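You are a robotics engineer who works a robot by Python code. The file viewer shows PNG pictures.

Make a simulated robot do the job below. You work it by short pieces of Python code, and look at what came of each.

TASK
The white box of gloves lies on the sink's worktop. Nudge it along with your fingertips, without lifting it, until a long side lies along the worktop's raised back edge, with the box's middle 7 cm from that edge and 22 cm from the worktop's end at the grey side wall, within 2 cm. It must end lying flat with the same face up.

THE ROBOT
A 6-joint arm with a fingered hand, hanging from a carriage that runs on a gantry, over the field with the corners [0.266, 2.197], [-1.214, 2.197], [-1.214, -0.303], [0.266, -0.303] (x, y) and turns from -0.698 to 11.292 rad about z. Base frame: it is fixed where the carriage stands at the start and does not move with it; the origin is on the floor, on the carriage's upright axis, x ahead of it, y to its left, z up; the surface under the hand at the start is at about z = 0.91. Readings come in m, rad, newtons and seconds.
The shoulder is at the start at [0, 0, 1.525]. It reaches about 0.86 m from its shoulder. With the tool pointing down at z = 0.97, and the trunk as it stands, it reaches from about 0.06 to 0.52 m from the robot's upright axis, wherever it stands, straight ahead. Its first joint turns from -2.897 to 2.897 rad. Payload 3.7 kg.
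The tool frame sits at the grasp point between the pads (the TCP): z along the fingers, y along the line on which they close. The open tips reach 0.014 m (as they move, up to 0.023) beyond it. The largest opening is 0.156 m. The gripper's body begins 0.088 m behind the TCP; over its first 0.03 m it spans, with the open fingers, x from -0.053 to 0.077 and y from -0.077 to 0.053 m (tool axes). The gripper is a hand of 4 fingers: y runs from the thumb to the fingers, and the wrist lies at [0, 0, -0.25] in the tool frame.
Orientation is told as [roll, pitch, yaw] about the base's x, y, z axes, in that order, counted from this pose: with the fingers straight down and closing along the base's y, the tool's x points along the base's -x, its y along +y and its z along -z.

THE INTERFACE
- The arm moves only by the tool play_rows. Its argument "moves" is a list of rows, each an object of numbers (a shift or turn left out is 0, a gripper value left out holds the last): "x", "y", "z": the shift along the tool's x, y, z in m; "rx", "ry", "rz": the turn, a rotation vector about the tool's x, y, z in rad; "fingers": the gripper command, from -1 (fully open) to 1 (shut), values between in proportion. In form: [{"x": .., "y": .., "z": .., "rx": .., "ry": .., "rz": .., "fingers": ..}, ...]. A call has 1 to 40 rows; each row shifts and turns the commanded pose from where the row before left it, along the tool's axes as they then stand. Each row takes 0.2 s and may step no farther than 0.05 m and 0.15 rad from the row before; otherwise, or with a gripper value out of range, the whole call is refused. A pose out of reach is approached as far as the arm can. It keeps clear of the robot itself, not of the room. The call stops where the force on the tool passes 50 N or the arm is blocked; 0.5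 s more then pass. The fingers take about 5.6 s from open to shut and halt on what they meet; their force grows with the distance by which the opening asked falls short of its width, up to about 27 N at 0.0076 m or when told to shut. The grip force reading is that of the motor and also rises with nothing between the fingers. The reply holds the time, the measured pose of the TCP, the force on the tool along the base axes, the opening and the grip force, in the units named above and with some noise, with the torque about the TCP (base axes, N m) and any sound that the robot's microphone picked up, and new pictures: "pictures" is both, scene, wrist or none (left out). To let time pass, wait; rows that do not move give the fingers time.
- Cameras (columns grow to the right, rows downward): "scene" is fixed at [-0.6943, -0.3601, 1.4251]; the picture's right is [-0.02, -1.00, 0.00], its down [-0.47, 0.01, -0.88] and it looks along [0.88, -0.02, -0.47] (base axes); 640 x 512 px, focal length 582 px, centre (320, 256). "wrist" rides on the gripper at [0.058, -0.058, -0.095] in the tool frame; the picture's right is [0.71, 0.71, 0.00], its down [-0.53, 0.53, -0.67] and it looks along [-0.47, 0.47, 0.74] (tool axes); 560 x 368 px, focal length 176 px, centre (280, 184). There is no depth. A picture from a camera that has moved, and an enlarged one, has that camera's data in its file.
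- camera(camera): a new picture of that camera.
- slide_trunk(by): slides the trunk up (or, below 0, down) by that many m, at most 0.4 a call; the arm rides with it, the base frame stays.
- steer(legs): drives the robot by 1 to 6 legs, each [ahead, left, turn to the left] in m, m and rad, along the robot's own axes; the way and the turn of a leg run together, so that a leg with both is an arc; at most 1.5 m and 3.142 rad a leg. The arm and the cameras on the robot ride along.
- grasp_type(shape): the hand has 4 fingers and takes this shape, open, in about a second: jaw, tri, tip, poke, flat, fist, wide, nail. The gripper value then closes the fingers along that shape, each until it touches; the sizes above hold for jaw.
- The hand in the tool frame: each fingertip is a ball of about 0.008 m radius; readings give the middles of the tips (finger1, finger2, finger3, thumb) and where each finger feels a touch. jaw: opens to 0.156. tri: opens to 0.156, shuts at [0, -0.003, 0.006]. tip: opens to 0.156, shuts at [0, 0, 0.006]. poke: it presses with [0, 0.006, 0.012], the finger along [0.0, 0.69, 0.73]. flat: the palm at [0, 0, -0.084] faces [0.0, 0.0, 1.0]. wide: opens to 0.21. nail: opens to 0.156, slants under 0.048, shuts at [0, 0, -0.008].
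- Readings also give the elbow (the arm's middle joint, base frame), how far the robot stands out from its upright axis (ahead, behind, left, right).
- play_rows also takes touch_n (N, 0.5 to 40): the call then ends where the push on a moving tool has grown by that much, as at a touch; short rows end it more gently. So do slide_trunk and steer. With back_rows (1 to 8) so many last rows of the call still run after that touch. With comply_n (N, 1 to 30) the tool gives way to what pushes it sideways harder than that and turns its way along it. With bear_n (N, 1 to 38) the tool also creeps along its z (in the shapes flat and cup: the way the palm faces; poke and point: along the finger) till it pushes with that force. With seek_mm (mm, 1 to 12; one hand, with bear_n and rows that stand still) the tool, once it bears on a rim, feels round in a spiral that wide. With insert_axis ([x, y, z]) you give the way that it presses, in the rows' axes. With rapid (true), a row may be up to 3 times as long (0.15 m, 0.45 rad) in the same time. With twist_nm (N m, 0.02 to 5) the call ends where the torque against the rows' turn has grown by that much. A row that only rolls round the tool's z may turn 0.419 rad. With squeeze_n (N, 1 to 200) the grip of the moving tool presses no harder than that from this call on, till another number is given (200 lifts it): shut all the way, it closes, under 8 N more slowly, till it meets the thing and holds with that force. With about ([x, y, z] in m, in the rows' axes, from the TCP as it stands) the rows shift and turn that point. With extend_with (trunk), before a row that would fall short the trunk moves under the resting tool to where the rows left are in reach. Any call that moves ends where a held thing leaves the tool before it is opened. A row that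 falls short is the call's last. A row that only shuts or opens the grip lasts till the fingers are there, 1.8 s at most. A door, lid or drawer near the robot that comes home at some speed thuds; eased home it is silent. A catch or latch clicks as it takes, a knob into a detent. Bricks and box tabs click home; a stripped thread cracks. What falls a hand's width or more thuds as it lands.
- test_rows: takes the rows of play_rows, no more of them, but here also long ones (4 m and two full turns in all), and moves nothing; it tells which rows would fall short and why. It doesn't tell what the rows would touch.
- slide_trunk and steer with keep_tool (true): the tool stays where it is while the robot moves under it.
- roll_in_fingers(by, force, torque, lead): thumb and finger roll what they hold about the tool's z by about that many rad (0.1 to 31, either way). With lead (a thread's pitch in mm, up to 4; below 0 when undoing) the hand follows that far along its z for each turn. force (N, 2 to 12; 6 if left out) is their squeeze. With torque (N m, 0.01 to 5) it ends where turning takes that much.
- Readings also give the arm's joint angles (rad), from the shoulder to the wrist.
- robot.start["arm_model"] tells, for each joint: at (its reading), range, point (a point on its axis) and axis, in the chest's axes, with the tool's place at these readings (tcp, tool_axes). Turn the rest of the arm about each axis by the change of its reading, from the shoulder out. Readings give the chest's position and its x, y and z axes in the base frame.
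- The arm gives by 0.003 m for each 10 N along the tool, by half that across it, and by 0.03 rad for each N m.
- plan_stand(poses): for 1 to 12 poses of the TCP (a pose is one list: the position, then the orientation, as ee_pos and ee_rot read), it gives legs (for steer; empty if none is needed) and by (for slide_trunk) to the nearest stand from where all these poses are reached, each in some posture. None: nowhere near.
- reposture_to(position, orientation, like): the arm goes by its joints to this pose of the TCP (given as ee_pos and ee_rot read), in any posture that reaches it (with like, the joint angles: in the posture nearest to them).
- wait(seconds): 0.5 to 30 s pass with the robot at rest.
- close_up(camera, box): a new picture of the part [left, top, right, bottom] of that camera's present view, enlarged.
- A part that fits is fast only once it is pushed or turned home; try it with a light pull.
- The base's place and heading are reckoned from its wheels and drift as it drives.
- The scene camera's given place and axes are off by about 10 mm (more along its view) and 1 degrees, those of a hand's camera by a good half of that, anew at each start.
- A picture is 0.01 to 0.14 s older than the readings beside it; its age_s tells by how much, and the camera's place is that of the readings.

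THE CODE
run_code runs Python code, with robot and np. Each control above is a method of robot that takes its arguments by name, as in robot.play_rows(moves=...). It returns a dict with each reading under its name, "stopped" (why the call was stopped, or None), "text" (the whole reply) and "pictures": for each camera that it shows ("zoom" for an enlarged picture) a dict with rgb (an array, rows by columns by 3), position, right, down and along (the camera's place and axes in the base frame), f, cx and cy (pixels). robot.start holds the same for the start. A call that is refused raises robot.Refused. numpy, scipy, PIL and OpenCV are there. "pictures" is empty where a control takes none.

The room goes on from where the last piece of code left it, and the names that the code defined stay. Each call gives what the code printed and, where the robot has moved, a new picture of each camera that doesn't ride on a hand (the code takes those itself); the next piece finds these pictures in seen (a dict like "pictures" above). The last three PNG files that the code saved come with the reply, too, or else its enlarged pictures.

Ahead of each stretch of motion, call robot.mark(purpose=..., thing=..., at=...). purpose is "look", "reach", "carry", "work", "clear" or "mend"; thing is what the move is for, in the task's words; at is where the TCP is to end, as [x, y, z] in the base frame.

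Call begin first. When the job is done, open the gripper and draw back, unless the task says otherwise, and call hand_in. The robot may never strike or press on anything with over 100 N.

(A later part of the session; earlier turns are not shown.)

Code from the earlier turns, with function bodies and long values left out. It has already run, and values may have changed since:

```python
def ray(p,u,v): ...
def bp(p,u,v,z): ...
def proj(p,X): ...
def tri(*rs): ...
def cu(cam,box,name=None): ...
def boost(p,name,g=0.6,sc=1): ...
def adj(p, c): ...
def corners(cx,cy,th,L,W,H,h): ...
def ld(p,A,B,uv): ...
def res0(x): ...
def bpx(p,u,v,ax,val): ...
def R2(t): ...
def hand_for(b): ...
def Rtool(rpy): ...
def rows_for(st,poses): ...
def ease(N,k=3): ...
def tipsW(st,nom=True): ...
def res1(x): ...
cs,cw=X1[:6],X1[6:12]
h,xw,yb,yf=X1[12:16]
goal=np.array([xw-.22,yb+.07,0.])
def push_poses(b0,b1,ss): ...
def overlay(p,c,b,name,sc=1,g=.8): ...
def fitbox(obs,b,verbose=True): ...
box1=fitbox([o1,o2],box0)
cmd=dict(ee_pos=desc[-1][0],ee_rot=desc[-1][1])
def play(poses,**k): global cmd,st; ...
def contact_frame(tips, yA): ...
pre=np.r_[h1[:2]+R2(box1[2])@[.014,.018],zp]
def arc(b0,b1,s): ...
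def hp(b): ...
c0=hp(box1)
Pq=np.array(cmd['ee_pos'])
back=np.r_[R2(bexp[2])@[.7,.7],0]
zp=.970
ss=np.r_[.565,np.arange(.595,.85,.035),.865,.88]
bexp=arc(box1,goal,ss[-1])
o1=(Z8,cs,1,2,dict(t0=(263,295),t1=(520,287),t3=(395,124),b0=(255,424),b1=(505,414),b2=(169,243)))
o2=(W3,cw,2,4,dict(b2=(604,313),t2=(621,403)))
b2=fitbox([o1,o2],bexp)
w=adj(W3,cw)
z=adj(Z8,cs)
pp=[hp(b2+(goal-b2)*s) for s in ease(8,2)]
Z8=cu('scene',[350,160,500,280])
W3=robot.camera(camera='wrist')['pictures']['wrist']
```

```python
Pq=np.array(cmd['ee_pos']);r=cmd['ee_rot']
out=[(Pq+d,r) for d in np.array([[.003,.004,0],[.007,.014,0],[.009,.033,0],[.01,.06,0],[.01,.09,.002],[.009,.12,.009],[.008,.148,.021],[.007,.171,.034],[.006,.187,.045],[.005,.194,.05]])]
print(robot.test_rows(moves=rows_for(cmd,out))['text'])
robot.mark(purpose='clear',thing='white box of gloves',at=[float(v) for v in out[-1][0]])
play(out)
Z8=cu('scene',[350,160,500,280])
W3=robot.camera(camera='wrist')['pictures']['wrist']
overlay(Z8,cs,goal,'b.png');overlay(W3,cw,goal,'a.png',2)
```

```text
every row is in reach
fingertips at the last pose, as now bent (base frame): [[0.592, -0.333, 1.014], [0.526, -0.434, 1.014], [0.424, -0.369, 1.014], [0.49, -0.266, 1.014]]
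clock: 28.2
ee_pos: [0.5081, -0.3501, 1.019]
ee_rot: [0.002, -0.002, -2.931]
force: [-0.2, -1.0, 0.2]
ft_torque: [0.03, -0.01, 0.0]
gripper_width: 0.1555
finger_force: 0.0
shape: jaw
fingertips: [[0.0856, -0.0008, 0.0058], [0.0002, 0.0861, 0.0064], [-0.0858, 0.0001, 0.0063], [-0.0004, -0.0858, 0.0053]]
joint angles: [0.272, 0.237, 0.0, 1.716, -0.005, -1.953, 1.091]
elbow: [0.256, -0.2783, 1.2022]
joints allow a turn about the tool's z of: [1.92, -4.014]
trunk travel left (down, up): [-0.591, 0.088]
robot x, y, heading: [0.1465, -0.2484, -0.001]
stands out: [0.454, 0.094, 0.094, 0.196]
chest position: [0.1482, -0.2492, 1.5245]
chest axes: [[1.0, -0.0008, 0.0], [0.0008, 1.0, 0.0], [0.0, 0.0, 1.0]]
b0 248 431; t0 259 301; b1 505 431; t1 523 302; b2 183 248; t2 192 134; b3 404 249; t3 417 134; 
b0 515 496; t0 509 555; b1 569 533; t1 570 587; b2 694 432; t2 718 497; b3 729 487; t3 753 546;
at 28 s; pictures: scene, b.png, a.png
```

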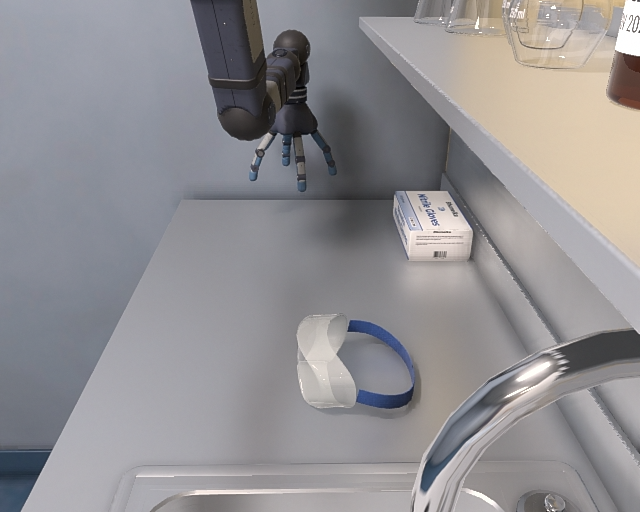

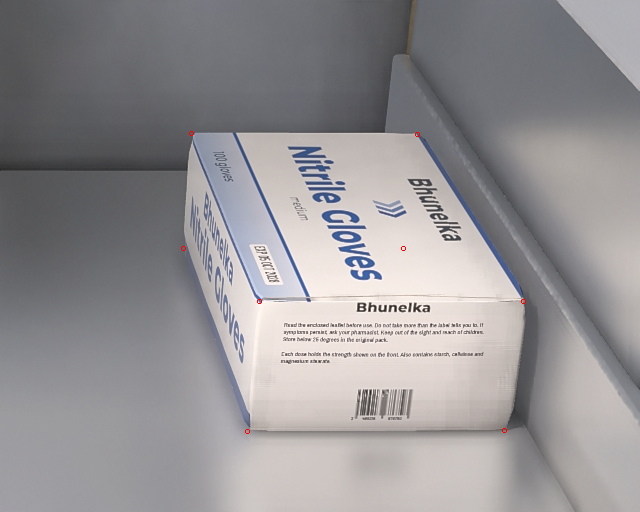

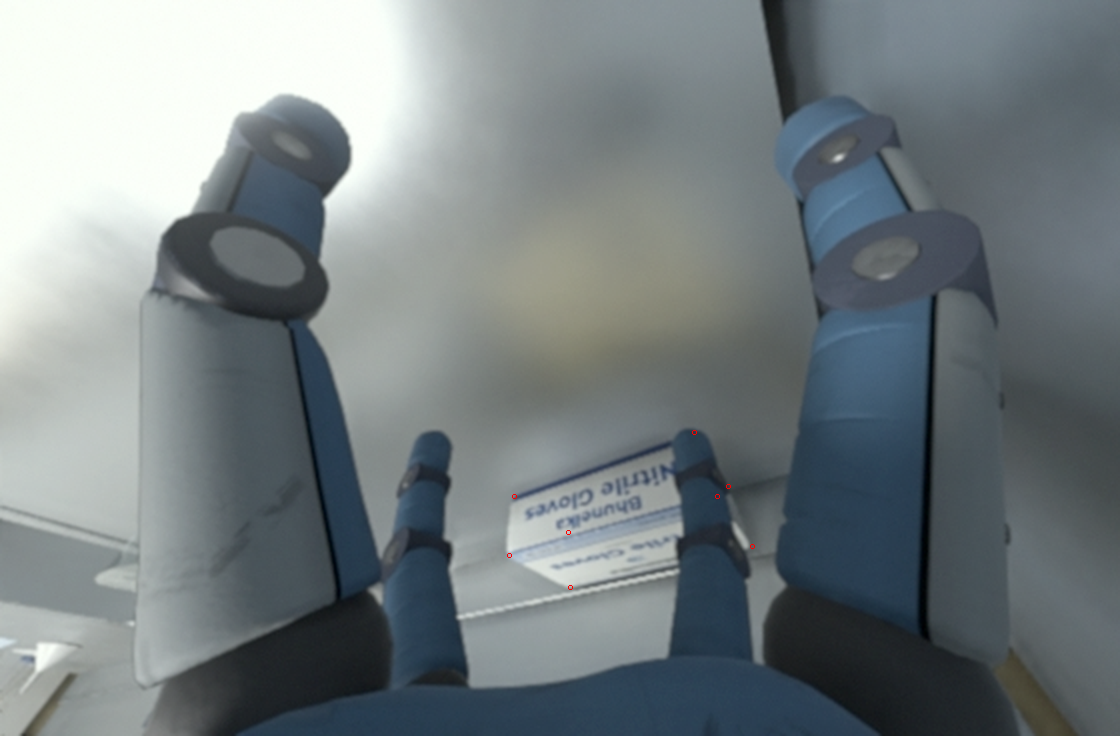

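```python
bf=fitbox([(Z8,cs,1,2,dict(t0=(261,301),t1=(524,301),t2=(193,133),t3=(418,133),b0=(251,430),b1=(507,430),b2=(186,248))),(W3,cw,2,3,dict(b0=(513,498),t0=(507,556),t1=(569,588)))],goal)
print('from back edge',bf[1]-yb,'from end',xw-bf[0])
```

```text
box [ 0.4072 -0.6312  0.0007] 0.039708595416012064 res [ 0.1722  0.0585  0.5375  0.1349  0.1572  0.2526  0.2514  0.539  -0.7045
  0.3817 -0.1963  0.2607 -0.626   0.0844  0.8825 -0.544   1.0852 -0.0919
  0.7085 -0.26  ]
from back edge 0.06913884230265399 from end 0.21970794587439407
at 28 s; pictures: none, as the robot has not moved
```

Request:
hand_in()

```text
Handed in.
```

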